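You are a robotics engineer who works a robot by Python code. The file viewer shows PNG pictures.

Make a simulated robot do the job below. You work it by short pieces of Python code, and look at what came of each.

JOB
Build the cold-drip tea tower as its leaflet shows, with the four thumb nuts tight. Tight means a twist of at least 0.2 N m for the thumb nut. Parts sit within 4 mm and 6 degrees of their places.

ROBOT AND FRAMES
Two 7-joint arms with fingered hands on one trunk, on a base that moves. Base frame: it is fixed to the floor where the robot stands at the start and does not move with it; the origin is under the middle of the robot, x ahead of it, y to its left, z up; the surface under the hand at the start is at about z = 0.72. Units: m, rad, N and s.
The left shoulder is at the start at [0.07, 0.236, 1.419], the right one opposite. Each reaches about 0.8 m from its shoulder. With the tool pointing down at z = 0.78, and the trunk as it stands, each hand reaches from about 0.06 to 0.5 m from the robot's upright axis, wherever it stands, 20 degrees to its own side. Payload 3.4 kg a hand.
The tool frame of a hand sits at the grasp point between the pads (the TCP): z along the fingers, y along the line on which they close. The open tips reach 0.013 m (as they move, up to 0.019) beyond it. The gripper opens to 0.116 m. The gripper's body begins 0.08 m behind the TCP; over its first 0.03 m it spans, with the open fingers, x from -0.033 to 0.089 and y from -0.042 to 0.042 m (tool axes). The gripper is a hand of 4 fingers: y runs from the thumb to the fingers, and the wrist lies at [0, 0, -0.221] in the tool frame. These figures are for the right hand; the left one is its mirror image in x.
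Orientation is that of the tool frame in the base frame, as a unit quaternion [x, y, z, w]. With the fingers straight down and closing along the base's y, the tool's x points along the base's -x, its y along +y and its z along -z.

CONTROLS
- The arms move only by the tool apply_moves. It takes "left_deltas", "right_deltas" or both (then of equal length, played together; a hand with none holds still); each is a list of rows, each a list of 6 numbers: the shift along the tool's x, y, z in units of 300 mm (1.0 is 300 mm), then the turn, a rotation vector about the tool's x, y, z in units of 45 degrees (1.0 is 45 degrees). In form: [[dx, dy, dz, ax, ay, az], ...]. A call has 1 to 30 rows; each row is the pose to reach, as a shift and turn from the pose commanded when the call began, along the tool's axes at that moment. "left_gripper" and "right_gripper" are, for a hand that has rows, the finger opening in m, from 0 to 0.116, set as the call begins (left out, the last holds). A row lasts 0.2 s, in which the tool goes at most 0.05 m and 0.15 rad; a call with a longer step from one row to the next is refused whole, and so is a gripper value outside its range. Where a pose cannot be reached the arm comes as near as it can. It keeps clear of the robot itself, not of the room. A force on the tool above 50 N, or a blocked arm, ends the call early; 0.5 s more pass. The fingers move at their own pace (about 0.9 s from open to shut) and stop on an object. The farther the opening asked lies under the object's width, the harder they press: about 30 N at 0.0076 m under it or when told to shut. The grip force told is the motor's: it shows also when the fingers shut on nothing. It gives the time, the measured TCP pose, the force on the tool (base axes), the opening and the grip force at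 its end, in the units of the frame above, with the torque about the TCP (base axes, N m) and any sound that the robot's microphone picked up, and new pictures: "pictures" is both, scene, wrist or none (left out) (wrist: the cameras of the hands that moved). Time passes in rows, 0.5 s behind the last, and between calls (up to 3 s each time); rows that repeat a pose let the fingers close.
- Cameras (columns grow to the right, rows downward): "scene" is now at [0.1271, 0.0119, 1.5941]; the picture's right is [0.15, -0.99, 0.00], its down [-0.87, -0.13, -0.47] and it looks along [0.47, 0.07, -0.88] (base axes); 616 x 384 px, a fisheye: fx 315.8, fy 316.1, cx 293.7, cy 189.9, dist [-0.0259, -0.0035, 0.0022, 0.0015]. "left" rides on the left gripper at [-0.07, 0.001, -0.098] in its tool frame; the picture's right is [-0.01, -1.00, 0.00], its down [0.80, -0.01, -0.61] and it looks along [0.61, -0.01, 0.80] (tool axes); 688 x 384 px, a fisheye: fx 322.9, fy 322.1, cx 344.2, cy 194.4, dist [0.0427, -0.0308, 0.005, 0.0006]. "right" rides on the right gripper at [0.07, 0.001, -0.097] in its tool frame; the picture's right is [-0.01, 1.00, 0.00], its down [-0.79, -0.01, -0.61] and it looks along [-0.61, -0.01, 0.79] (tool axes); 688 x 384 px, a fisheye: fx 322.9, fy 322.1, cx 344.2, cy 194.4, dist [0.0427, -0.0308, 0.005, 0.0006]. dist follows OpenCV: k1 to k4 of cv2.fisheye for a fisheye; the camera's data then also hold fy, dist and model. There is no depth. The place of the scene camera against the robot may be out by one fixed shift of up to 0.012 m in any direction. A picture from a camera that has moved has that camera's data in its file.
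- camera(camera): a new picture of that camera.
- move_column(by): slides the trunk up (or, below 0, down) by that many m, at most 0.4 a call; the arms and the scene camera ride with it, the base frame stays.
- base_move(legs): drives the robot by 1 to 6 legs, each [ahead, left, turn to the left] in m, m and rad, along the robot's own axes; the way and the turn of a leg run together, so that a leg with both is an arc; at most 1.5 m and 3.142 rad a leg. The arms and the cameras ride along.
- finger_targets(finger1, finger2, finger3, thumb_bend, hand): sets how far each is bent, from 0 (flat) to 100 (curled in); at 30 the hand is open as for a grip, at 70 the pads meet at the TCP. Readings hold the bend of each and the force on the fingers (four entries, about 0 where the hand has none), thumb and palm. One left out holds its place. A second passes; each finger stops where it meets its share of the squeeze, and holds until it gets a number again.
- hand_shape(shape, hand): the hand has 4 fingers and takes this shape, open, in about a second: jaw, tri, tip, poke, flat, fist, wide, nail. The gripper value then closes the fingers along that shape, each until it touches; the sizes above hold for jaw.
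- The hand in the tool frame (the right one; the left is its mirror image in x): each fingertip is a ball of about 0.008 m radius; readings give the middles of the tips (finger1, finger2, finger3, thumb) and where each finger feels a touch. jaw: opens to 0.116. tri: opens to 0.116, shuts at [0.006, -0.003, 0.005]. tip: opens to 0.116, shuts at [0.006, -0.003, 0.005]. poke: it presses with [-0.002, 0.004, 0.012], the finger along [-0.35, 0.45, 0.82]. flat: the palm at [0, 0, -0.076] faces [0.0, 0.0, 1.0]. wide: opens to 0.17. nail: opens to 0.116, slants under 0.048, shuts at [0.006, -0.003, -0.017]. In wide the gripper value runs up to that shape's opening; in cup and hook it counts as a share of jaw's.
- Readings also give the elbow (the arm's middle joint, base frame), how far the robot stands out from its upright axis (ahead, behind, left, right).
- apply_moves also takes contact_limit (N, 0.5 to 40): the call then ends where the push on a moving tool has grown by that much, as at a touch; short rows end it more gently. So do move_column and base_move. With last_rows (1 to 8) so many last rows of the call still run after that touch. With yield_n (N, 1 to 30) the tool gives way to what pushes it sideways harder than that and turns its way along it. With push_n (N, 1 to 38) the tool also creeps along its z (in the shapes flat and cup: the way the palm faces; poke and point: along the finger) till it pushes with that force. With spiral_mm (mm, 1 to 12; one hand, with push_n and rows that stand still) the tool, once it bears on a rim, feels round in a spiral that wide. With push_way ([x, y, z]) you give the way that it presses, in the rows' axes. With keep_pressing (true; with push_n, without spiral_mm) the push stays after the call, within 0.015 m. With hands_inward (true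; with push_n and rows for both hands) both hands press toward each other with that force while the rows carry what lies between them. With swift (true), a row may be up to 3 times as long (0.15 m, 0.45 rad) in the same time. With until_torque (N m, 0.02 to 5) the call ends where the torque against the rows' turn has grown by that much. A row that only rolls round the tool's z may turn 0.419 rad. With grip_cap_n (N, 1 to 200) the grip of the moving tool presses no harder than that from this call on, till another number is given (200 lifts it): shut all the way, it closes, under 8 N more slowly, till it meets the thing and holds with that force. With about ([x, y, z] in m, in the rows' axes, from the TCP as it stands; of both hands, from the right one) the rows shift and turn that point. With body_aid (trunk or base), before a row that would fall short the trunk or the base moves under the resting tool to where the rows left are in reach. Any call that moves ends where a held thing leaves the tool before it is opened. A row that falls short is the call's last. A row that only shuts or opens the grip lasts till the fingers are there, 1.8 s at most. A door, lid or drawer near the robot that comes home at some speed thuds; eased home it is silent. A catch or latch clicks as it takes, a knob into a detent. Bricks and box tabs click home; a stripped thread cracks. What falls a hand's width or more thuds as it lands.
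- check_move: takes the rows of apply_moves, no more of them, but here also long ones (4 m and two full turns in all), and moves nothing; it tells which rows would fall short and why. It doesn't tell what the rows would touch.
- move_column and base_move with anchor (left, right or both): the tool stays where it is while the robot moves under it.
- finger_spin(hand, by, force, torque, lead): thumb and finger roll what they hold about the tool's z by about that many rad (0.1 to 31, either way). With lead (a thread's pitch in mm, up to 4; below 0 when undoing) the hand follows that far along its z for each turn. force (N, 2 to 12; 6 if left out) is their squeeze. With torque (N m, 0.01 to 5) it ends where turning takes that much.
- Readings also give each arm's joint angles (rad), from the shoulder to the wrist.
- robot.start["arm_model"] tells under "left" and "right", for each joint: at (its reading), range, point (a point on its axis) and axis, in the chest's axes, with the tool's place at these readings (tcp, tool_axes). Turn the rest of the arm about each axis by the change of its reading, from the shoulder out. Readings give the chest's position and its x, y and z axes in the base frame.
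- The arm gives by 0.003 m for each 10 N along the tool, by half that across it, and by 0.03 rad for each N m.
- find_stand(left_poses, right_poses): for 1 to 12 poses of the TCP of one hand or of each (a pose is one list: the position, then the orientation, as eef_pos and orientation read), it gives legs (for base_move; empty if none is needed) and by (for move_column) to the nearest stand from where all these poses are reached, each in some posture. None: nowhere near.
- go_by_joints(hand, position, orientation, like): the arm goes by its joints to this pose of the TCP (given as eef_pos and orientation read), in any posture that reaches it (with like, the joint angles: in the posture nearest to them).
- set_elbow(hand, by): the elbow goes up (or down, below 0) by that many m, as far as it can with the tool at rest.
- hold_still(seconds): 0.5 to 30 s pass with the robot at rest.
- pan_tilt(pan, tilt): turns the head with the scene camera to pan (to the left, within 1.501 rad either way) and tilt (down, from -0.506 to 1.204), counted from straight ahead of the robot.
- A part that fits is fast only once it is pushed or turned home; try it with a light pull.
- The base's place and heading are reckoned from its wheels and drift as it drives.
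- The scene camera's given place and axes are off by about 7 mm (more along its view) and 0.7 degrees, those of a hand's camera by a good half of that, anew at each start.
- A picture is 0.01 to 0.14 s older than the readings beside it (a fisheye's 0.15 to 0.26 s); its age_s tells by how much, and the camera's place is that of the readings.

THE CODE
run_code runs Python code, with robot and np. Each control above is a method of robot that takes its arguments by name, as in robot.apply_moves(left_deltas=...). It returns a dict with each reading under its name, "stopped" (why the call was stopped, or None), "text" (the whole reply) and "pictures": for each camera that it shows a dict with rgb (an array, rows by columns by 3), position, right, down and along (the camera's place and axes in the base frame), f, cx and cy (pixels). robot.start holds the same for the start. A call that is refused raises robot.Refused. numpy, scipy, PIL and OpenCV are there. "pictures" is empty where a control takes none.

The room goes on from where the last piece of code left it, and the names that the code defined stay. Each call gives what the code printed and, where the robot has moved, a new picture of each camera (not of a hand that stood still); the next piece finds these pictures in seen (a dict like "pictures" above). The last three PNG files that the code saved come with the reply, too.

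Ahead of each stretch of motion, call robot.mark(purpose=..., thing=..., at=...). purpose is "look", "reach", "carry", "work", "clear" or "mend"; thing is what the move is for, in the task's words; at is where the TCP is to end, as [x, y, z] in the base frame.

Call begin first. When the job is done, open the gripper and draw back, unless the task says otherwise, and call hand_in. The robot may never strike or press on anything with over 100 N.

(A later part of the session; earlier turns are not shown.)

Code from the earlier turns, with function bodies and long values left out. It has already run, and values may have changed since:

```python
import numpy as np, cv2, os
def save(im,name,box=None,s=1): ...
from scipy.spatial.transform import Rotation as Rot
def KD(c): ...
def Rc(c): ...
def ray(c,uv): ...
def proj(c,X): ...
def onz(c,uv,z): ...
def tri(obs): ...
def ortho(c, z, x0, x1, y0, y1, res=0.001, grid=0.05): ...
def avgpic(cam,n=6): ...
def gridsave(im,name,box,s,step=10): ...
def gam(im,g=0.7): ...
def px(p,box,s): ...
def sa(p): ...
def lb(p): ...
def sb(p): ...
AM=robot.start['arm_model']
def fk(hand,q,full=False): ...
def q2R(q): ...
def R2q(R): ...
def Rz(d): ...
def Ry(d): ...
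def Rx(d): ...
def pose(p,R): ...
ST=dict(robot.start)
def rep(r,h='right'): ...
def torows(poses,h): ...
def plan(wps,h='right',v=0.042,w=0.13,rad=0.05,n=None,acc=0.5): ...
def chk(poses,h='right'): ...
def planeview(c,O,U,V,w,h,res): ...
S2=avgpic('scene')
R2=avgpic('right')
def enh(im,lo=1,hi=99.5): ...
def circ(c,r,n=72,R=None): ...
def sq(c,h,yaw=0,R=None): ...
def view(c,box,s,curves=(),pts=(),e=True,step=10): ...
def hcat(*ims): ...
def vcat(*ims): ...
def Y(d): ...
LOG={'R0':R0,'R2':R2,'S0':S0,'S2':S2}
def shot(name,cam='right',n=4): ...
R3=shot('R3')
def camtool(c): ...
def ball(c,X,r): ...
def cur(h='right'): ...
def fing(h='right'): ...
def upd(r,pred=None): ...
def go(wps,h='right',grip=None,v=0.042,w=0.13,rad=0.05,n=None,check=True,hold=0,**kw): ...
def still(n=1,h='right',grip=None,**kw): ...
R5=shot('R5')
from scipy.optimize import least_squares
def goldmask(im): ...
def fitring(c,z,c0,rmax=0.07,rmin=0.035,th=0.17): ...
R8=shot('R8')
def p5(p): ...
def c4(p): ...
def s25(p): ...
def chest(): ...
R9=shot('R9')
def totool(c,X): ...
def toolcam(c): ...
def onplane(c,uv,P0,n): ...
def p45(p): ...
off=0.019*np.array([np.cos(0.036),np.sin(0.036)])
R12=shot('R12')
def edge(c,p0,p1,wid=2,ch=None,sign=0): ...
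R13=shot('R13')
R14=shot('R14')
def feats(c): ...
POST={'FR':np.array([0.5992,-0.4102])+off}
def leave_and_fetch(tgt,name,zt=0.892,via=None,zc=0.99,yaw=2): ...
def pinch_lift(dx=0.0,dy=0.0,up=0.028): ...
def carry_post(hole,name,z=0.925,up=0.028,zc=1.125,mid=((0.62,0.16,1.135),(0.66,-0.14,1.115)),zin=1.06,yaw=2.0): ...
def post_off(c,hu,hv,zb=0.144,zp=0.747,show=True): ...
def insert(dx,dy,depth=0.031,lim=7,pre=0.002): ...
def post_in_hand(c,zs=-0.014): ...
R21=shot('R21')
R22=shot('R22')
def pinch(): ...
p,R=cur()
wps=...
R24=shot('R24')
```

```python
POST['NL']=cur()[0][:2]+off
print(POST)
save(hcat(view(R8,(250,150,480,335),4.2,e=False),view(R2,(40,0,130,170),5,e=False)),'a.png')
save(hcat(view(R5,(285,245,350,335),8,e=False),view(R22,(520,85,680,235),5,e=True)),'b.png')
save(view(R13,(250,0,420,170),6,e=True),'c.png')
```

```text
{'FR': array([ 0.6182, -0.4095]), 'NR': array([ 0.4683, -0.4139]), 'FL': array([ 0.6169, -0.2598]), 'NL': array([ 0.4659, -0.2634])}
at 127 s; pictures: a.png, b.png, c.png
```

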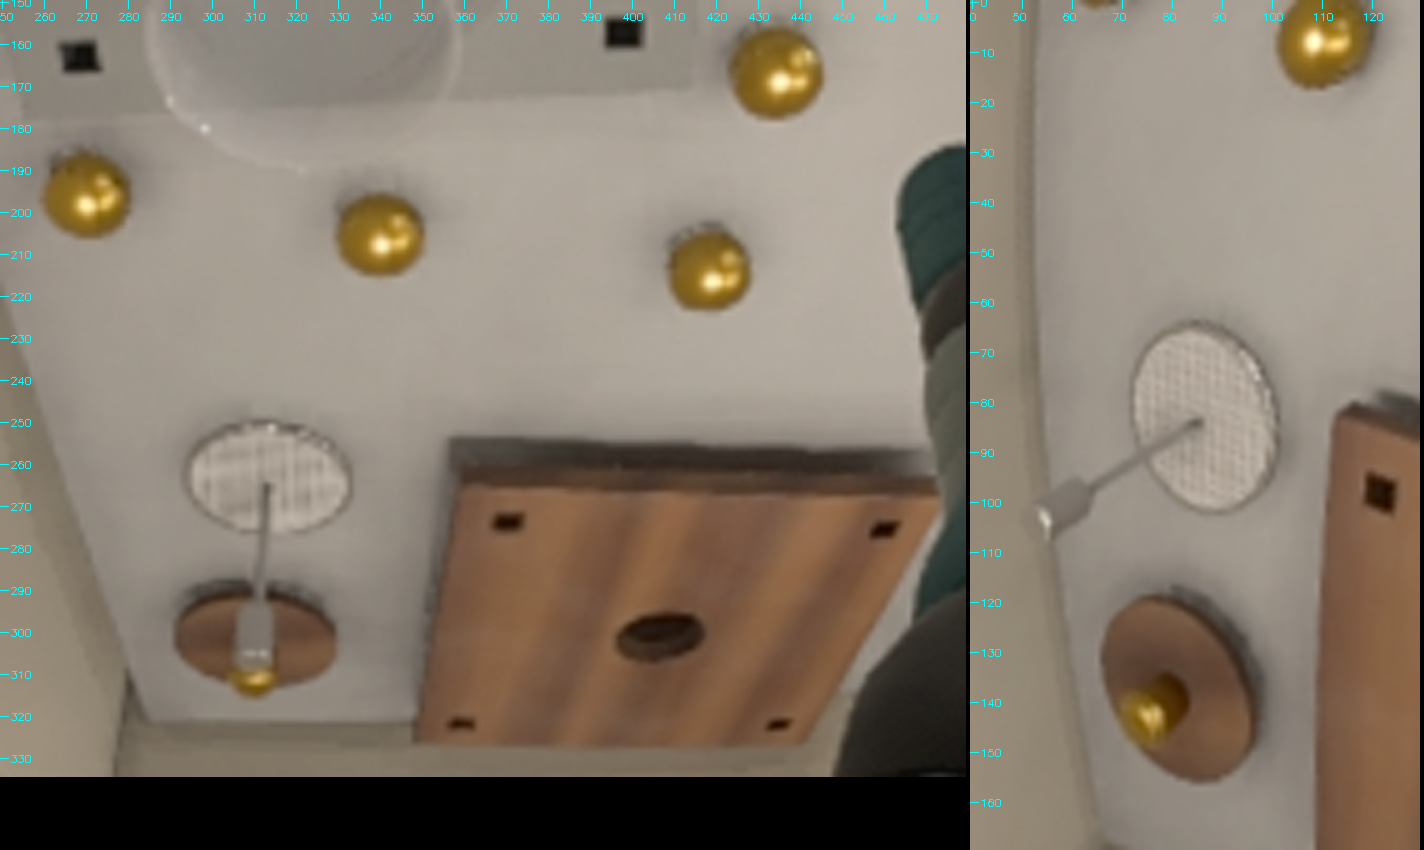

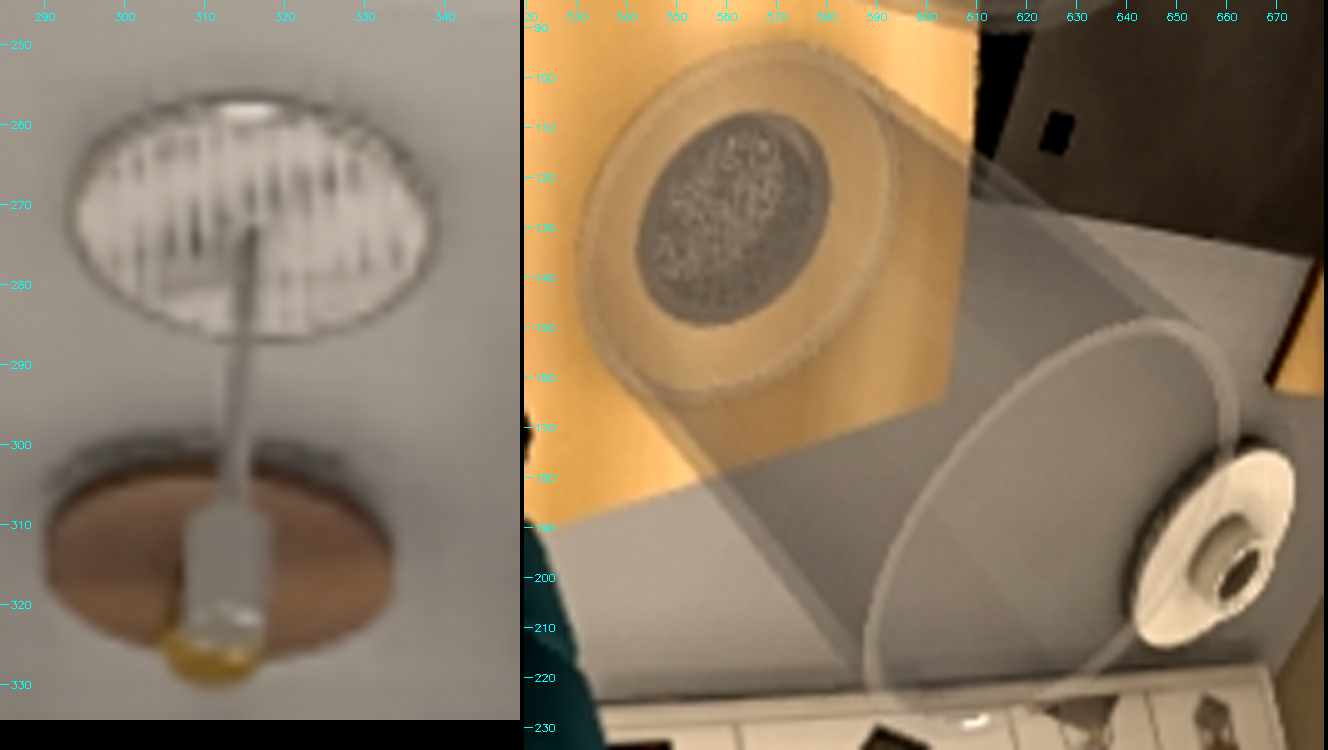

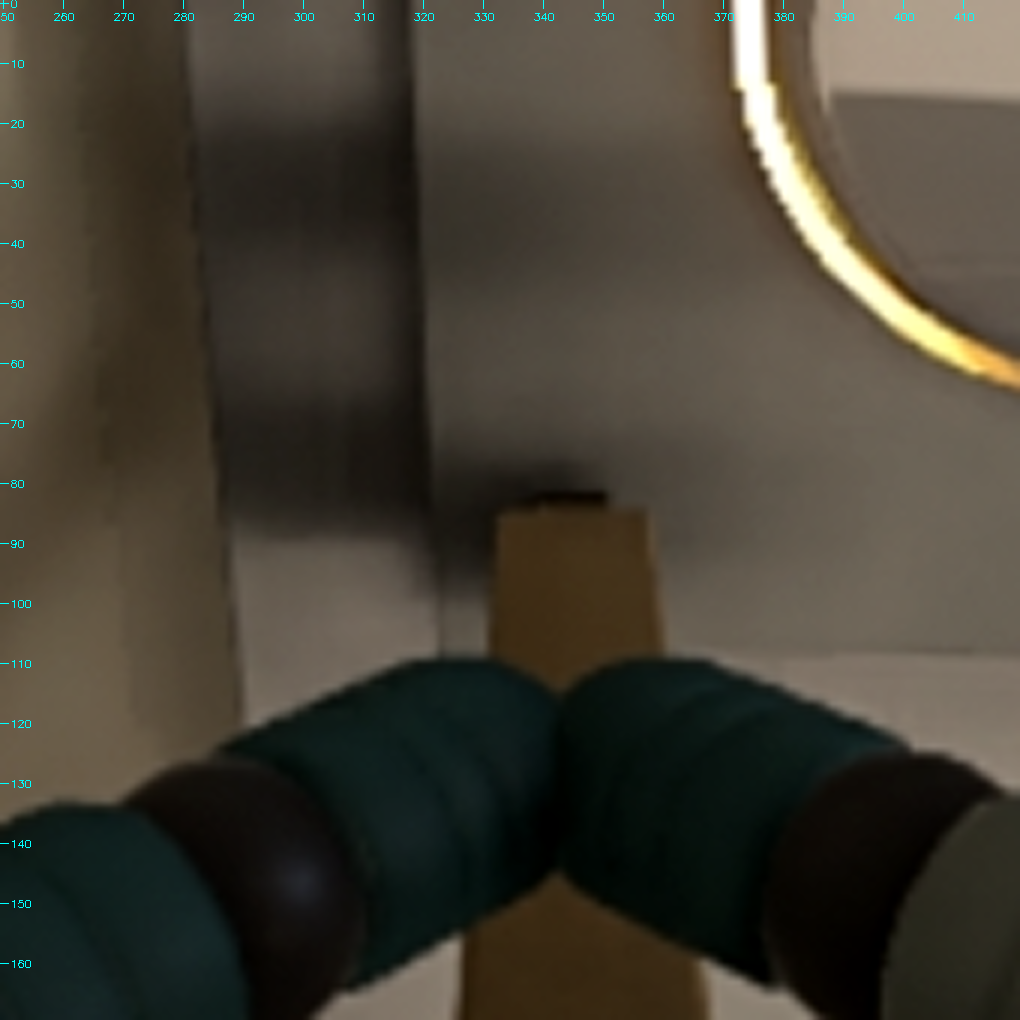

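```python
print('filter disc',tri([(R8,(313,263.5)),(R2,(86,83)),(R5,(316,271.5))]), onz(R5,[(292.8,271),(339.3,272)],0.724))
print('filter top',tri([(R8,(310,305.5)),(R2,(54.7,103)),(R5,(312.5,323))]))
print('filter grip base',tri([(R8,(310.5,294)),(R2,(62.5,98.5)),(R5,(313,310))]), onz(R5,[(307.5,316),(318,316)],0.80))
print('lid disc',tri([(R8,(310.3,301.5)),(R2,(81,137.5)),(R5,(312,315.2))]), onz(R5,[(290,315),(334,315)],0.735))
print('lid knob',tri([(R8,(309.8,311)),(R2,(75.8,142.7)),(R5,(311,325.5))]), onz(R8,[(304.3,310),(315.3,310)],0.75))
print('nut3',tri([(R8,(340,205.3)),(R2,(110.5,7.5)),(R5,(349.5,203.2))]), onz(R5,[(337,203),(362,203)],0.73))
print('nut4',tri([(R8,(270,196)),(R21,(197,146)),(R22,(192.3,144.5))]))
print('nut1',tri([(R8,(434.2,166.7)),(R21,(398.3,109.5)),(R12,(518.5,106)),(R14,(545,124.5))]))
print('nut2',tri([(R8,(418.3,214)),(R2,(173,31))]))
print('chamber floor',tri([(R22,(561.7,128.3)),(R5,(601,175)),(S2,s25((917,514)))]))
print('chamber rim',tri([(R22,(624,187)),(S2,s25((937,459))),(R21,(621,187))]))
print('table right edge',onz(R13,[(281,0),(290,120)],0.72), onz(R8,[(255,260),(284,321)],0.72))
print('wall corner',tri([(R8,(277.5,333)),(R2,(65,171))]))
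for z in (0.742,0.746): print('wood holes',onz(R8,[(370.5,273.7),(460,275.7),(359,321.8),(434.8,321.9),(406.7,301)],z)[:,:2].ravel(), onz(R2,[(121.7,98.3),(212,131.5)],z)[:,:2].ravel())
print('woodNR',tri([(R8,(370.5,273.7)),(R2,(121.7,98.3))]),'woodNL',tri([(R8,(460,275.7)),(R2,(212,131.5)),(R3,(81.5,69.5))]))
L1=avgpic('left'); S25=shot('S25','scene')
save(view(L1,(380,0,688,200),4,e=False),'a.png'); save(view(S25,(150,270,450,384),4,e=True),'b.png')
save(view(R9,(60,0,480,70),3.5,e=True),'c.png')
```

```text
filter disc (array([ 0.8305, -0.3746,  0.7156]), [0.0013, 0.0014, 0.001]) [[ 0.8182 -0.4059  0.724 ]
 [ 0.8199 -0.342   0.724 ]]
filter top (array([ 0.8304, -0.3736,  0.7971]), [0.0011, 0.0011, 0.0021])
filter grip base (array([ 0.8319, -0.3746,  0.7766]), [0.002, 0.0001, 0.0018]) [[ 0.8113 -0.3795  0.8   ]
 [ 0.811  -0.3669  0.8   ]]
lid disc (array([ 0.9317, -0.3876,  0.7246]), [0.0017, 0.0009, 0.0009]) [[ 0.9165 -0.4214  0.735 ]
 [ 0.9146 -0.3519  0.735 ]]
lid knob (array([ 0.9328, -0.3874,  0.7431]), [0.0011, 0.001, 0.0018]) [[ 0.9186 -0.3943  0.75  ]
 [ 0.9181 -0.3747  0.75  ]]
nut3 (array([ 0.7028, -0.3278,  0.7206]), [0.0016, 0.0014, 0.0012]) [[ 0.6938 -0.3425  0.73  ]
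 [ 0.694  -0.3151  0.73  ]]
nut4 (array([ 0.682 , -0.4186,  0.7248]), [0.0003, 0.0006, 0.0005])
nut1 (array([ 0.639 , -0.2077,  0.7239]), [0.0007, 0.0006, 0.0012, 0.0009])
nut2 (array([ 0.72  , -0.218 ,  0.7229]), [0.0014, 0.0014])
chamber floor (array([ 0.6239, -0.0598,  0.7754]), [0.0011, 0.0008, 0.0012])
chamber rim (array([ 0.6223, -0.0588,  0.8696]), [0.0004, 0.0006, 0.0008])
table right edge [[ 0.5433 -0.4645  0.72  ]
 [ 0.6589 -0.4619  0.72  ]] [[ 0.8175 -0.4676  0.72  ]
 [ 1.0129 -0.4492  0.72  ]]
wall corner (array([ 1.0353, -0.4603,  0.7263]), [0.0111, 0.0111])
wood holes [ 0.8247 -0.2814  0.8403 -0.1318  0.9752 -0.2965  0.9899 -0.1458  0.9067 -0.2138] [ 0.8279 -0.2832  0.8419 -0.1341]
wood holes [ 0.8196 -0.2819  0.835  -0.1341  0.9682 -0.2968  0.9827 -0.148   0.9006 -0.2151] [ 0.8256 -0.2805  0.8394 -0.1329]
woodNR (array([ 0.8267, -0.282 ,  0.7419]), [0.0014, 0.0014]) woodNL (array([ 0.8406, -0.1329,  0.7437]), [0.0017, 0.0006, 0.0014])
at 127 s; pictures: a.png, b.png, c.png
```

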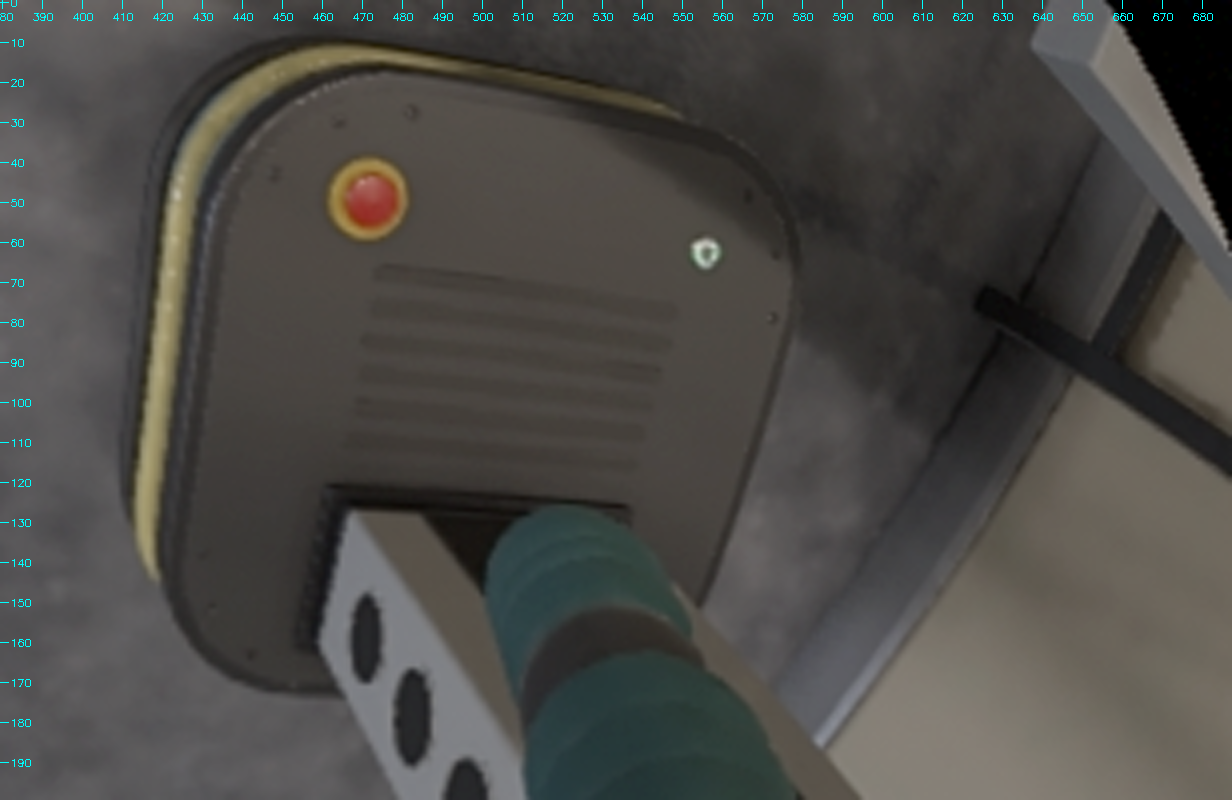

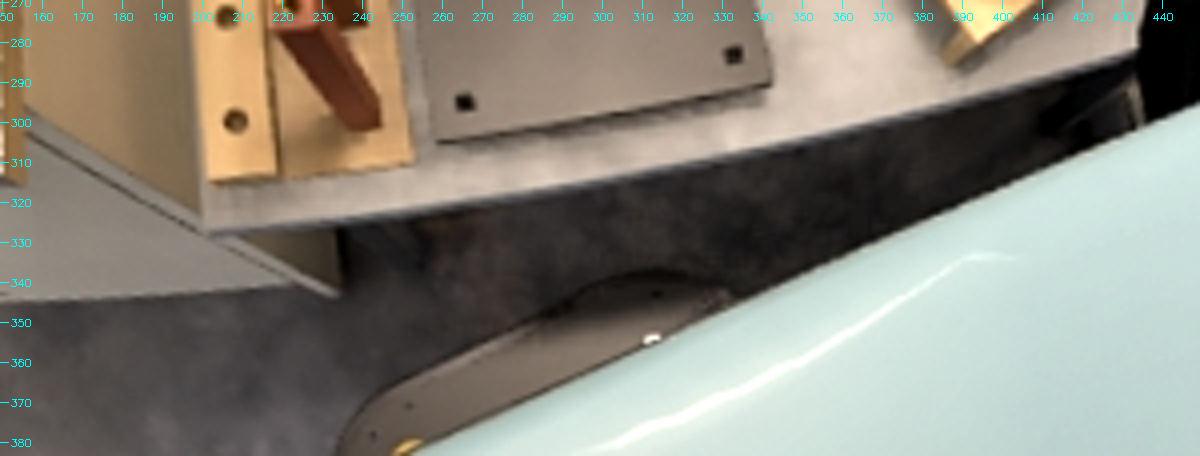

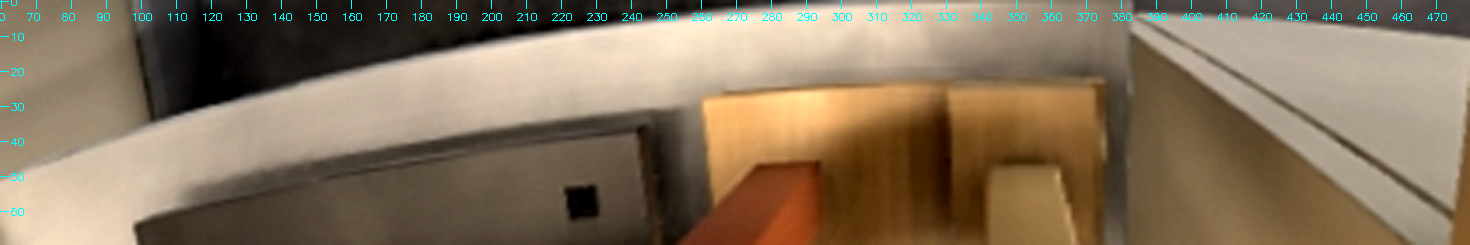

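```python
ZT=0.7165
LIM=np.array(AM['right']['range'])
def chestpose(x,y,hd,z): return np.array([x+0.003,y,z]),Rz(hd)
def ik_step(q,pt,Rt_,cpose,iters=30,null=0.0,qn=None):
    cp,cR=cpose; pl=cR.T@(pt-cp); Rl=cR.T@Rt_; q=np.array(q,float)
    for i in range(iters):
        t,R,pts,ax=fk('right',q,True)
        e=np.r_[pl-t,0.3*Rot.from_matrix(Rl@R.T).as_rotvec()]
        J=np.vstack([np.cross(ax,t-pts).T,0.3*ax.T])
        if np.linalg.norm(e)<2e-4 and i>0: break
        dq=J.T@np.linalg.solve(J@J.T+1e-4*np.eye(6),e)
        q=np.clip(q+np.clip(dq,-0.2,0.2),LIM[:,0],LIM[:,1])
    return q,np.linalg.norm(e)
def armpts(q,cpose):
    t,R,pts,ax=fk('right',q,True); return cpose[0]+pts@cpose[1].T
def swivel(S,E,W):
    a=(W-S)/np.linalg.norm(W-S); d=np.array([0,0,-1.]); d-=a*(d@a); d/=np.linalg.norm(d); o=np.cross(d,a)
    v=E-S; return np.degrees(np.arctan2(v@o,v@d))
cpn=chestpose(0.152,0.1606,20.3,1.242)
for n,c in LOG.items():
    if 'q' in c and n[0]=='R':
        A=armpts(c['q'],cpn); print(n,c['tcp'].round(3),'dist %.3f'%np.linalg.norm(A[5]-A[1]),'swivel %.0f'%swivel(A[1],A[3],A[5]),np.round(c['q'],2))
c=L1
for z in (0.15,0.2,0.245):
    X=onz(c,[(410,115),(417,45),(435,16),(465,8),(520,18),(550,27)],z); print(z,((X-[0.152,0.1606,0])@Rz(20.3))[:,:2].ravel())
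X=onz(c,[(420,140),(431,50),(450,24),(478,17),(530,26),(562,35),(578,58),(577,85),(556,148),(455,172)],0.235); print(((X-[0.152,0.1606,0])@Rz(20.3))[:,:2].ravel())
print('legs',onz(c,[(625,74)],0.0),onz(S25,[(251,334),(412,302)],0.0))
```

```text
R3 [0.698 0.113 0.932] dist 0.429 swivel 64 [ 0.87  0.77 -0.91  1.68  1.09 -1.73 -1.12]
R4 [0.698 0.114 0.831] dist 0.462 swivel 65 [ 0.75  0.7  -0.99  1.5   0.98 -1.52 -1.19]
R5 [ 0.541 -0.333  0.909] dist 0.398 swivel 138 [ 0.6   2.12 -1.45  1.83  1.96 -0.77 -1.65]
R6 [ 0.541 -0.338  0.858] dist 0.417 swivel 141 [ 0.58  1.99 -1.54  1.74  1.93 -0.66 -1.64]
R7 [ 0.495 -0.319  0.96 ] dist 0.345 swivel 139 [ 0.64  2.39 -1.48  2.07  1.98 -0.77 -1.67]
R8 [ 0.495 -0.318  0.959] dist 0.345 swivel 139 [ 0.64  2.39 -1.48  2.07  1.98 -0.77 -1.67]
R9 [0.453 0.33  0.967] dist 0.399 swivel 70 [ 1.21  0.15 -1.43  1.83  1.24 -1.74  0.38]
R10 [0.437 0.336 0.891] dist 0.415 swivel 69 [ 1.09  0.12 -1.56  1.74  1.1  -1.6   0.36]
R11 [0.437 0.336 0.936] dist 0.404 swivel 70 [ 1.16  0.12 -1.5   1.8   1.18 -1.68  0.4 ]
R12 [ 0.595 -0.407  0.946] dist 0.478 swivel 103 [ 1.48  1.98 -1.76  1.4   1.65 -1.31 -1.83]
R13 [ 0.599 -0.41   0.915] dist 0.488 swivel 108 [ 1.48  1.92 -1.86  1.34  1.7  -1.21 -1.86]
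R14 [ 0.599 -0.41   0.891] dist 0.493 swivel 111 [ 1.49  1.89 -1.94  1.31  1.72 -1.15 -1.87]
R15 [ 0.599 -0.41   0.888] dist 0.493 swivel 111 [ 1.48  1.89 -1.94  1.31  1.73 -1.14 -1.87]
R16 [0.497 0.335 0.891] dist 0.437 swivel 86 [ 1.34  0.16 -1.72  1.64  1.32 -1.4   0.26]
R17 [ 0.452 -0.412  0.931] dist 0.412 swivel 97 [ 1.6   2.47 -1.82  1.76  1.5  -1.36 -1.95]
R18 [ 0.45  -0.414  0.913] dist 0.417 swivel 98 [ 1.61  2.46 -1.87  1.74  1.49 -1.31 -1.96]
R19 [ 0.449 -0.415  0.891] dist 0.423 swivel 100 [ 1.63  2.44 -1.94  1.71  1.48 -1.25 -1.96]
R20 [0.562 0.339 0.892] dist 0.470 swivel 89 [ 1.37  0.18 -1.7   1.45  1.39 -1.39  0.06]
R21 [ 0.593 -0.262  0.92 ] dist 0.378 swivel 101 [ 1.46  2.01 -1.78  1.92  1.51 -1.27 -1.34]
R22 [ 0.597 -0.26   0.914] dist 0.382 swivel 102 [ 1.46  1.99 -1.79  1.91  1.51 -1.25 -1.33]
R23 [0.623 0.341 0.892] dist 0.507 swivel 86 [ 1.33  0.14 -1.62  1.21  1.38 -1.41 -0.16]
R24 [ 0.448 -0.265  0.92 ] dist 0.288 swivel 120 [ 1.11  2.47 -1.79  2.31  1.51 -0.96 -1.44]
R25 [ 0.447 -0.264  0.89 ] dist 0.296 swivel 123 [ 1.1   2.4  -1.87  2.27  1.43 -0.88 -1.38]
0.15 [-0.0793  0.2318  0.1211  0.2325  0.2015  0.1926  0.2321  0.1155  0.2311 -0.0462  0.2251 -0.1484]
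0.2 [-0.0581  0.2431  0.1303  0.2437  0.206   0.2062  0.2347  0.1337  0.2338 -0.0184  0.2282 -0.1145]
0.245 [-0.039   0.2531  0.1386  0.2537  0.2099  0.2184  0.237   0.15    0.2362  0.0066  0.2309 -0.0839]
[-0.1143  0.2157  0.1273  0.217   0.194   0.1782  0.2196  0.1117  0.221  -0.0308  0.2174 -0.1333  0.1666 -0.2045  0.0899 -0.226  -0.1155 -0.2224
 -0.2137  0.0967]
legs [[ 0.4986 -0.4255 -0.    ]] [[ 0.4607  0.3292  0.    ]
 [ 0.4773 -0.4272  0.    ]]
at 127 s; pictures: none, as the robot has not moved
```

```python
def ik_sw(pt,Rt_,cpose,sw,q0=None):
    cp,cR=cpose; pl=cR.T@(np.array(pt)-cp); Rl=cR.T@Rt_
    def f(q):
        t,R,pts,ax=fk('right',q,True)
        return np.r_[pl-t,0.3*Rot.from_matrix(Rl@R.T).as_rotvec(),0.002*((swivel(pts[1],pts[3],pts[5])-sw+180)%360-180)]
    best=None
    for qi in ([q0] if q0 is not None else [])+[[1.2,1.3,-1.5,1.5,1.5,-1.3,-1.0],[0.8,0.6,-0.6,1.2,1.0,-1.5,1.5]]:
        s=least_squares(f,np.clip(qi,LIM[:,0]+1e-3,LIM[:,1]-1e-3),bounds=(LIM[:,0],LIM[:,1]),max_nfev=40)
        if best is None or s.cost<best.cost: best=s
        if s.cost<1e-7: break
    return best.x,np.sqrt(2*best.cost)
def segpts(a,b,n=12): return np.linspace(a,b,n)
def dbox(X,lo,hi): return np.linalg.norm(np.maximum(0,np.maximum(np.array(lo)-X,X-np.array(hi))),axis=1)
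def dcyl(X,c,r,z0,z1):
    dr=np.maximum(0,np.linalg.norm(X[:,:2]-np.array(c),axis=1)-r); dz=np.maximum(0,np.maximum(z0-X[:,2],X[:,2]-z1)); return np.hypot(dr,dz)
OBS={'wall':lambda X:X[:,1]-(-0.475+0.033*(X[:,0]-0.68)),'back':lambda X:1.02-X[:,0],
     'bulb':lambda X:dcyl(X,(0.505,-0.108),0.06,0.7,0.895),'chamber':lambda X:dcyl(X,(0.623,-0.059),0.037,0.7,0.872),
     'carafe':lambda X:dcyl(X,(0.541,-0.336),0.045,0.7,0.862),
     'leaflet':lambda X:np.hypot(np.maximum(0,-0.075-X[:,1]),np.hypot(np.maximum(0,-0.866*(X[:,0]-0.795)+0.5*(X[:,2]-0.717)),np.maximum(0,0.5*(X[:,0]-0.795)+0.866*(X[:,2]-0.717)-0.305))),
     'filter':lambda X:dcyl(X,(0.83,-0.374),0.008,0.7,0.8)}
for k,v in POST.items(): OBS['post'+k]=(lambda v:lambda X:np.minimum(dbox(X,[*(v-0.0097),0.7],[*(v+0.0097),0.905]),dbox(X,[*(v-0.005),0.7],[*(v+0.005),0.936])))(v.copy())
def handspheres(p,R,gap=0.036):
    S=[]
    for x in (-0.019,0.019):
        for s in (-1,1):
            t=np.array([x,s*(gap/2+0.008),0.005]); k=np.array([x,s*(0.036+gap*0.28),-0.038]); b=np.array([x,s*0.03,-0.085])
            S+=[(a,0.0085) for a in np.linspace(t,k,5)[:2]]+[(a,0.0105) for a in np.linspace(t,k,5)[2:]]+[(a,0.0115) for a in np.linspace(k,b,4)]
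    for x in (-0.013,0.013):
        for y in (-0.022,0.022):
            for z in (-0.097,-0.115): S.append((np.array([x,y,z]),0.023))
    S+=[(np.array([0,0,z]),0.038) for z in (-0.14,-0.165,-0.19)]+[(np.array([0,0,-0.221]),0.052)]
    S+=[(np.array([0.073,y,-0.105]),0.019) for y in (-0.005,0.005)]+[(np.array([0.05,0,-0.115]),0.016)]
    return p+np.array([a for a,r in S])@R.T,np.array([r for a,r in S])
def clear(X,rr,k=3,skip=()):
    d=sorted((float(np.min(f(X)-rr)),n) for n,f in OBS.items() if n not in skip)
    return ' '.join('%s %.3f'%(n,v) for v,n in d[:k])
def armspheres(A):
    X=np.vstack([segpts(A[1],A[3]),segpts(A[3],A[5])]); rr=np.r_[np.linspace(0.07,0.055,12),np.linspace(0.055,0.04,12)]
    return X,rr
def study(name,pt,Rt_,cpose,sws=(40,70,100,130),gap=0.036):
    print(name,'hand:',clear(*handspheres(np.array(pt),Rt_,gap)))
    q=None
    for sw in sws:
        q,e=ik_sw(pt,Rt_,cpose,sw,q); A=armpts(q,cpose)
        print('   sw',sw,'err %.3f'%e,'d %.3f'%np.linalg.norm(A[5]-A[1]),q.round(2),'elbow',A[3].round(2),clear(*armspheres(A),2))
def lean(az,deg): # tool top leans toward azimuth az
    a=np.radians(az); return Rot.from_rotvec(np.radians(deg)*np.array([-np.sin(a),np.cos(a),0])).as_matrix()
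def tcp_for(X,R,tool): return np.array(X)-R@np.array(tool)
PB=(-0.019,0,0.005); PA=(0.019,0,0.005)
P=lambda z:chestpose(0.23,0.10,22,z)
R_=Y(-133); study('nut4',tcp_for((0.682,-0.4186,0.727),R_,PB),R_,P(1.25))
R_=Y(47); study('nut4 A',tcp_for((0.682,-0.4186,0.727),R_,PB)+0.038*np.array([0.68,0.73,0]),R_,P(1.25))
R_=lean(155,35)@Y(155); study('lid',tcp_for((0.933,-0.387,0.742),R_,PB),R_,P(1.19))
R_=Y(-32); study('filter',tcp_for((0.83,-0.374,0.792),R_,PB),R_,P(1.24),sws=(70,100))
R_=Y(-96); study('wood',(0.85,-0.205,0.735),R_,P(1.22),sws=(70,100),gap=0.09)
R_=Y(-88); study('shelf',(0.485,-0.33,0.95),R_,P(1.42),gap=0.08)
```

```text
nut4 hand: wall 0.012 postFR 0.013 carafe 0.062
   sw 40 err 0.000 d 0.530 [-0.14  0.62  0.69  1.03  0.57 -1.37  0.28] elbow [ 0.44 -0.26  1.04] postFR 0.006 wall 0.030
   sw 70 err 0.000 d 0.530 [-0.32  0.85  0.36  1.03  0.99 -1.2   0.46] elbow [ 0.44 -0.3   1.08] postFR 0.008 wall 0.030
   sw 100 err 0.000 d 0.530 [-0.4   1.12 -0.03  1.03  1.41 -0.97  0.56] elbow [ 0.46 -0.33  1.13] postFR 0.016 wall 0.030
   sw 130 err 0.000 d 0.530 [-0.07  1.37 -0.8   1.03  1.89 -0.73  0.53] elbow [ 0.5  -0.33  1.17] postFR 0.024 wall 0.030
nut4 A hand: wall -0.005 postFR 0.012 carafe 0.062
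   sw 40 err 0.000 d 0.530 [-0.14  0.62  0.69  1.03  0.57 -1.37 -2.86] elbow [ 0.44 -0.26  1.04] postFR 0.006 wall 0.030
   sw 70 err 0.000 d 0.530 [-0.32  0.85  0.36  1.03  0.99 -1.2  -2.68] elbow [ 0.44 -0.3   1.08] postFR 0.008 wall 0.030
   sw 100 err 0.000 d 0.530 [-0.4   1.12 -0.03  1.03  1.41 -0.97 -2.58] elbow [ 0.46 -0.33  1.13] postFR 0.016 wall 0.030
   sw 130 err 0.000 d 0.530 [-0.07  1.37 -0.79  1.03  1.89 -0.73 -2.61] elbow [ 0.5  -0.33  1.17] postFR 0.024 wall 0.030
lid hand: wall 0.024 filter 0.025 back 0.039
   sw 40 err 0.000 d 0.567 [ 0.45  0.78  0.12  0.62  0.52 -0.74  1.75] elbow [ 0.56 -0.23  1.03] postFL 0.019 postNL 0.075
   sw 70 err 0.000 d 0.567 [ 0.49  0.94 -0.4   0.62  0.89 -0.64  1.93] elbow [ 0.56 -0.25  1.05] postFL 0.036 wall 0.091
   sw 100 err 0.000 d 0.567 [ 0.69  1.07 -1.08  0.62  1.28 -0.51  2.06] elbow [ 0.57 -0.26  1.08] postFL 0.056 wall 0.091
   sw 130 err 0.000 d 0.567 [ 1.04  1.08 -1.88  0.62  1.77 -0.36  2.08] elbow [ 0.59 -0.26  1.11] postFL 0.074 wall 0.091
filter hand: filter 0.010 wall 0.046 postFL 0.118
   sw 70 err 0.000 d 0.554 [ 0.29  1.03 -0.19  0.8   1.1  -1.31 -1.21] elbow [ 0.53 -0.28  1.11] wall 0.067 postFL 0.099
   sw 100 err 0.000 d 0.554 [ 0.54  1.21 -0.9   0.8   1.57 -1.13 -1.16] elbow [ 0.55 -0.3   1.15] wall 0.067 postFL 0.124
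wood hand: leaflet 0.039 back 0.096 filter 0.131
   sw 70 err 0.000 d 0.547 [ 0.54  0.85 -0.61  0.88  1.05 -1.24  0.28] elbow [ 0.57 -0.23  1.07] postFL 0.057 leaflet 0.109
   sw 100 err 0.000 d 0.547 [ 0.85  0.98 -1.33  0.88  1.51 -1.04  0.35] elbow [ 0.59 -0.24  1.11] postFL 0.087 leaflet 0.109
shelf hand: postNL 0.043 postNR 0.056 carafe 0.074
   sw 40 err 0.000 d 0.357 [-0.61 -0.12  1.08  2.02  0.48 -1.6  -0.65] elbow [ 0.25 -0.14  1.19] wall 0.111 postNL 0.198
   sw 70 err 0.000 d 0.357 [-0.99  0.15  0.84  2.02  0.76 -1.35 -0.31] elbow [ 0.21 -0.23  1.26] wall 0.111 postNL 0.204
   sw 100 err 0.012 d 0.360 [ 1.78  2.57 -2.47  2.    1.   -0.99  0.05] elbow [ 0.25 -0.33  1.35] wall 0.109 postNL 0.203
   sw 130 err 0.000 d 0.357 [ 1.45  2.3  -2.47  2.02  1.09 -0.67  0.27] elbow [ 0.31 -0.36  1.42] wall 0.074 postNL 0.204
at 127 s; pictures: none, as the robot has not moved
```

```python
OB0=dict(OBS)
OBS['tower']=lambda X:dbox((X-[0.542,-0.3365,0])@Rz(1.8),[-0.095,-0.095,0.7],[0.095,0.095,1.125])
U=lambda z:chestpose(0.16,0.19,6,z)
R_=Y(-110); study('nut1',tcp_for((0.639,-0.2077,0.727),R_,PB),R_,U(1.27),sws=(40,70,100))
R_=Y(-110); study('nut2',tcp_for((0.72,-0.218,0.727),R_,PB),R_,U(1.22),sws=(40,70,100))
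R_=Y(-160); study('nut3',tcp_for((0.703,-0.328,0.727),R_,PB),R_,P(1.3),sws=(40,70,100))
R_=lean(135,40)@Y(135); study('lid',tcp_for((0.933,-0.387,0.742),R_,PB),R_,P(1.15),sws=(10,40,70))
for k in ('NL','FR','NR'):
    R_=Y(0); study(k,tcp_for((*POST[k],1.12),R_,PB),R_,U(1.42),sws=(60,90,120))
R_=Y(0); study('bulb',(0.542,-0.3365,1.30),R_,U(1.43),sws=(60,90,120))
OBS=dict(OB0)
R_=Y(-133); study('nut4',tcp_for((0.682,-0.4186,0.727),R_,PB),R_,P(1.30))
```

```text
nut1 hand: tower -0.002 chamber 0.018 postFL 0.019
   sw 40 err 0.000 d 0.526 [ 0.26  0.52 -0.13  1.07  0.55 -1.34  0.31] elbow [ 0.36 -0.16  1.05] tower 0.010 postFL 0.031
   sw 70 err 0.000 d 0.526 [ 0.39  0.78 -0.65  1.07  0.95 -1.17  0.5 ] elbow [ 0.37 -0.21  1.09] tower -0.009 postFL 0.029
   sw 100 err 0.000 d 0.526 [ 0.75  0.93 -1.37  1.07  1.36 -0.93  0.62] elbow [ 0.41 -0.23  1.14] tower -0.027 postFL 0.029
nut2 hand: tower 0.045 postFL 0.058 chamber 0.078
   sw 40 err 0.000 d 0.566 [ 0.69  0.51 -0.33  0.64  0.62 -1.32  0.22] elbow [ 0.44 -0.15  1.05] tower 0.011 postFL 0.043
   sw 70 err 0.000 d 0.566 [ 0.81  0.65 -0.89  0.64  1.09 -1.2   0.32] elbow [ 0.45 -0.17  1.07] tower 0.005 postFL 0.042
   sw 100 err 0.000 d 0.566 [ 1.02  0.72 -1.52  0.64  1.58 -1.05  0.36] elbow [ 0.46 -0.18  1.1 ] tower 0.002 postFL 0.047
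nut3 hand: tower 0.032 postFL 0.051 filter 0.058
   sw 40 err 0.000 d 0.534 [-0.05  0.55  0.44  1.    0.54 -1.25  0.94] elbow [ 0.46 -0.23  1.07] tower -0.052 postFL 0.019
   sw 70 err 0.000 d 0.534 [-0.12  0.8   0.03  1.    0.94 -1.09  1.13] elbow [ 0.46 -0.27  1.11] tower -0.056 postFL 0.035
   sw 100 err 0.000 d 0.534 [-0.02  1.05 -0.51  1.    1.34 -0.88  1.25] elbow [ 0.49 -0.3   1.15] tower -0.052 postFL 0.051
lid hand: filter 0.023 wall 0.032 back 0.040
   sw 10 err 0.000 d 0.546 [ 0.47  0.53  0.54  0.89 -0.19 -0.95  2.13] elbow [ 0.56 -0.19  0.96] tower -0.030 postFL -0.009
   sw 40 err 0.000 d 0.546 [ 0.37  0.75  0.13  0.89  0.14 -0.95  2.39] elbow [ 0.55 -0.23  0.98] tower -0.052 postFL -0.023
   sw 70 err 0.000 d 0.546 [ 0.42  0.99 -0.38  0.89  0.46 -0.89  2.64] elbow [ 0.55 -0.27  1.01] tower -0.056 postFL 0.005
NL hand: tower -0.009 wall 0.161 postNL 0.177
   sw 60 err 0.000 d 0.305 [ 2.36  2.43 -2.21  2.24  1.07 -1.87 -1.55] elbow [ 0.15 -0.25  1.27] tower 0.171 wall 0.179
   sw 90 err 0.000 d 0.305 [ 1.72  2.19 -1.92  2.24  1.36 -1.45 -1.39] elbow [ 0.15 -0.29  1.39] wall 0.148 tower 0.181
   sw 120 err 0.000 d 0.305 [ 0.83  2.15 -1.37  2.24  1.62 -1.   -1.35] elbow [ 0.19 -0.29  1.51] wall 0.146 tower 0.181
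FR hand: tower -0.009 wall 0.010 postFR 0.177
   sw 60 err 0.000 d 0.512 [ 0.13  1.15  0.21  1.18  1.05 -1.71 -1.91] elbow [ 0.32 -0.28  1.32] wall 0.028 tower 0.155
   sw 90 err 0.000 d 0.512 [ 0.15  1.45 -0.24  1.18  1.49 -1.45 -1.83] elbow [ 0.32 -0.3   1.39] wall 0.028 tower 0.181
   sw 120 err 0.000 d 0.512 [-0.56  1.77  0.05  1.18  1.95 -1.18 -1.88] elbow [ 0.34 -0.3   1.45] wall 0.028 tower 0.181
NR hand: tower -0.009 wall 0.011 postNR 0.177
   sw 60 err 0.000 d 0.430 [ 2.43  2.28 -2.09  1.67  1.07 -1.8  -1.98] elbow [ 0.19 -0.27  1.29] wall 0.029 tower 0.174
   sw 90 err 0.000 d 0.430 [ 1.78  2.1  -1.89  1.67  1.45 -1.45 -1.87] elbow [ 0.17 -0.3   1.39] wall 0.029 tower 0.181
   sw 120 err 0.000 d 0.430 [ 0.94  2.05 -1.47  1.67  1.83 -1.08 -1.9 ] elbow [ 0.2  -0.3   1.48] wall 0.029 tower 0.181
bulb hand: wall 0.085 tower 0.162 postNL 0.357
   sw 60 err 0.012 d 0.423 [ 2.44  1.82 -1.99  1.71  1.42 -2.01 -1.57] elbow [ 0.26 -0.31  1.39] wall 0.102 tower 0.264
   sw 90 err 0.000 d 0.424 [ 1.07  1.86 -0.92  1.7   1.73 -1.72 -1.57] elbow [ 0.24 -0.31  1.47] wall 0.103 tower 0.324
   sw 120 err 0.000 d 0.424 [ 0.39  2.17 -0.62  1.7   2.1  -1.37 -1.69] elbow [ 0.25 -0.28  1.57] wall 0.103 tower 0.344
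nut4 hand: wall 0.012 postFR 0.013 carafe 0.062
   sw 40 err 0.000 d 0.560 [-0.01  0.65  0.58  0.73  0.58 -1.18  0.2 ] elbow [ 0.47 -0.25  1.09] postFR 0.017 wall 0.030
   sw 70 err 0.000 d 0.560 [-0.1   0.83  0.16  0.73  1.01 -1.06  0.34] elbow [ 0.47 -0.28  1.12] postFR 0.018 wall 0.030
   sw 100 err 0.000 d 0.560 [-0.07  1.02 -0.35  0.73  1.47 -0.89  0.41] elbow [ 0.48 -0.3   1.15] postFR 0.022 wall 0.030
   sw 130 err 0.000 d 0.560 [ 0.2   1.16 -1.08  0.73  1.99 -0.72  0.37] elbow [ 0.51 -0.3   1.17] postFR 0.026 wall 0.030
at 127 s; pictures: none, as the robot has not moved
```

```python
p,R=cur()
robot.mark(purpose='clear',thing='lower post 4',at=[0.447,-0.264,0.965])
still(1,grip=0.038)
robot.mark(purpose='reach',thing='thumb nut behind the tower',at=[0.695,-0.405,0.732])
p,R=cur()
r=go([((p[0],p[1],0.968),Y(2)),((0.53,-0.22,0.98),Y(-15)),((0.61,-0.25,0.985),Y(-75))],rad=[0.012,0.05])
r=upd(robot.base_move(legs=[[0.051,-0.085,0.03]])); rep(r); print(ST['robot x, y, heading'])
r=upd(robot.move_column(by=0.055,anchor='right')); rep(r); print(ST['chest position'],ST['right_joint angles'])
R26=shot('R26'); S26=shot('S26','scene')
```

```text
stopped None | p [ 0.4473 -0.2642  0.8903] rv [0.1 0.  1.8] F [-0.7, -0.3, 1.0] T [-0.01, -0.03, 0.01] gap 0.0382 grip 0.2 elbow [0.2178, -0.2895, 1.3099] t 128.4
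stopped None | p [ 0.6103 -0.2492  0.9846] rv [  0.1   0.1 -74.8] F [0.3, 0.0, -0.2] T [-0.04, 0.01, 0.0] gap 0.0386 grip 0.1 elbow [0.3229, -0.3036, 1.2919] t 132.7
stopped None | p [ 0.6982 -0.2965  0.9844] rv [  0.1   0.1 -73.3] F [-0.4, 0.0, 0.0] T [0.03, -0.01, 0.02] gap 0.0386 grip 0.2 elbow [0.4134, -0.358, 1.2913] t 134.7
[0.2299, 0.0986, 0.386]
stopped None | p [ 0.7001 -0.2971  0.9843] rv [  0.1   0.1 -73.4] F [-0.7, -0.5, 0.8] T [0.02, 0.01, 0.04] gap 0.0386 grip 0.1 elbow [0.4299, -0.3592, 1.3361] t 136.2
[0.2297, 0.0987, 1.2861] [0.923, 1.951, -1.365, 1.897, 1.672, -1.119, 0.042]
at 136 s; pictures: scene, right, left
```

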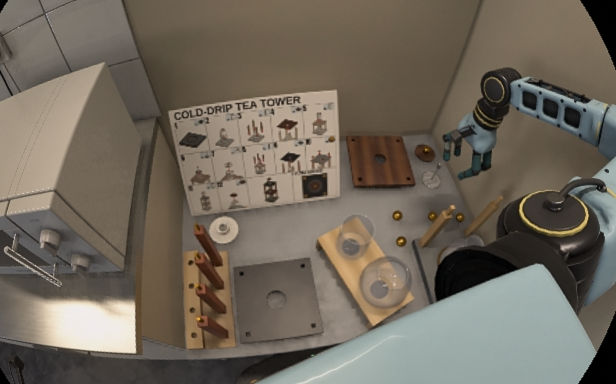

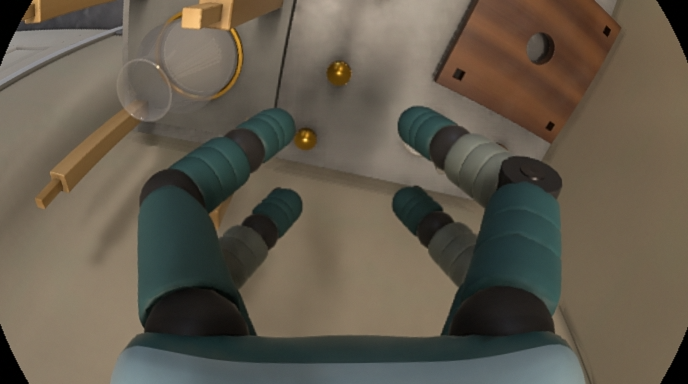

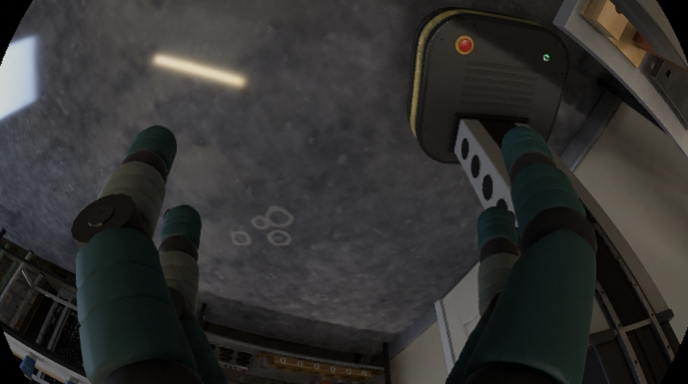

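```python
def blob(c,uv,rad=18,th=0.2):
    m=goldmask(c['rgb']); vv,uu=np.nonzero(m>th); k=np.hypot(uu-uv[0],vv-uv[1])<rad
    pts=np.c_[uu[k],vv[k]].astype(np.int32); h=cv2.convexHull(pts); M=cv2.moments(h)
    return np.array([M['m10']/M['m00'],M['m01']/M['m00']]),np.sqrt(M['m00']/np.pi)
for n,uv in (('nut3',(339,73)),('nut4',(304,138))):
    b,rr=blob(R26,uv,14); print(n,b,rr,onz(R26,[b],0.724))
print('wood holes',onz(R26,[(458.5,74),(550,126),(606.5,31),(540,47.5)],0.7425))
print('FR top',onz(R26,[(41.5,201)],0.935),'FL top',onz(R26,[(189,18)],0.935))
print('base corner',onz(R26,[(277,108),(294,0)],0.7435))
print('table edge',onz(R26,[(320,176),(385,187)],ZT))
print(fitring(R26,0.747,[0.54,-0.335],th=0.17,rmax=0.056,rmin=0.044))
save(view(R26,(20,0,420,240),3.6,e=False),'a.png')
save(view(S26,(380,130,520,270),7,e=False),'b.png')
```

```text
nut3 [338.5034  73.018 ] 11.888212206450685 [[ 0.7023 -0.3288  0.724 ]]
nut4 [304.9    138.7167] 10.652580646234103 [[ 0.6847 -0.4209  0.724 ]]
wood holes [[ 0.8259 -0.2833  0.7425]
 [ 0.976  -0.2969  0.7425]
 [ 0.9888 -0.1483  0.7425]
 [ 0.9064 -0.215   0.7425]]
FR top [[ 0.4754 -0.4124  0.935 ]] FL top [[ 0.6153 -0.2595  0.935 ]]
base corner [[ 0.6452 -0.3804  0.7435]
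 [ 0.6376 -0.2598  0.7435]]
table edge [[ 0.717  -0.4754  0.7165]
 [ 0.8087 -0.468   0.7165]]
(array([ 0.5441, -0.3366,  0.0502]), 894, np.float64(0.0027346124300581796))
at 136 s; pictures: a.png, b.png
```

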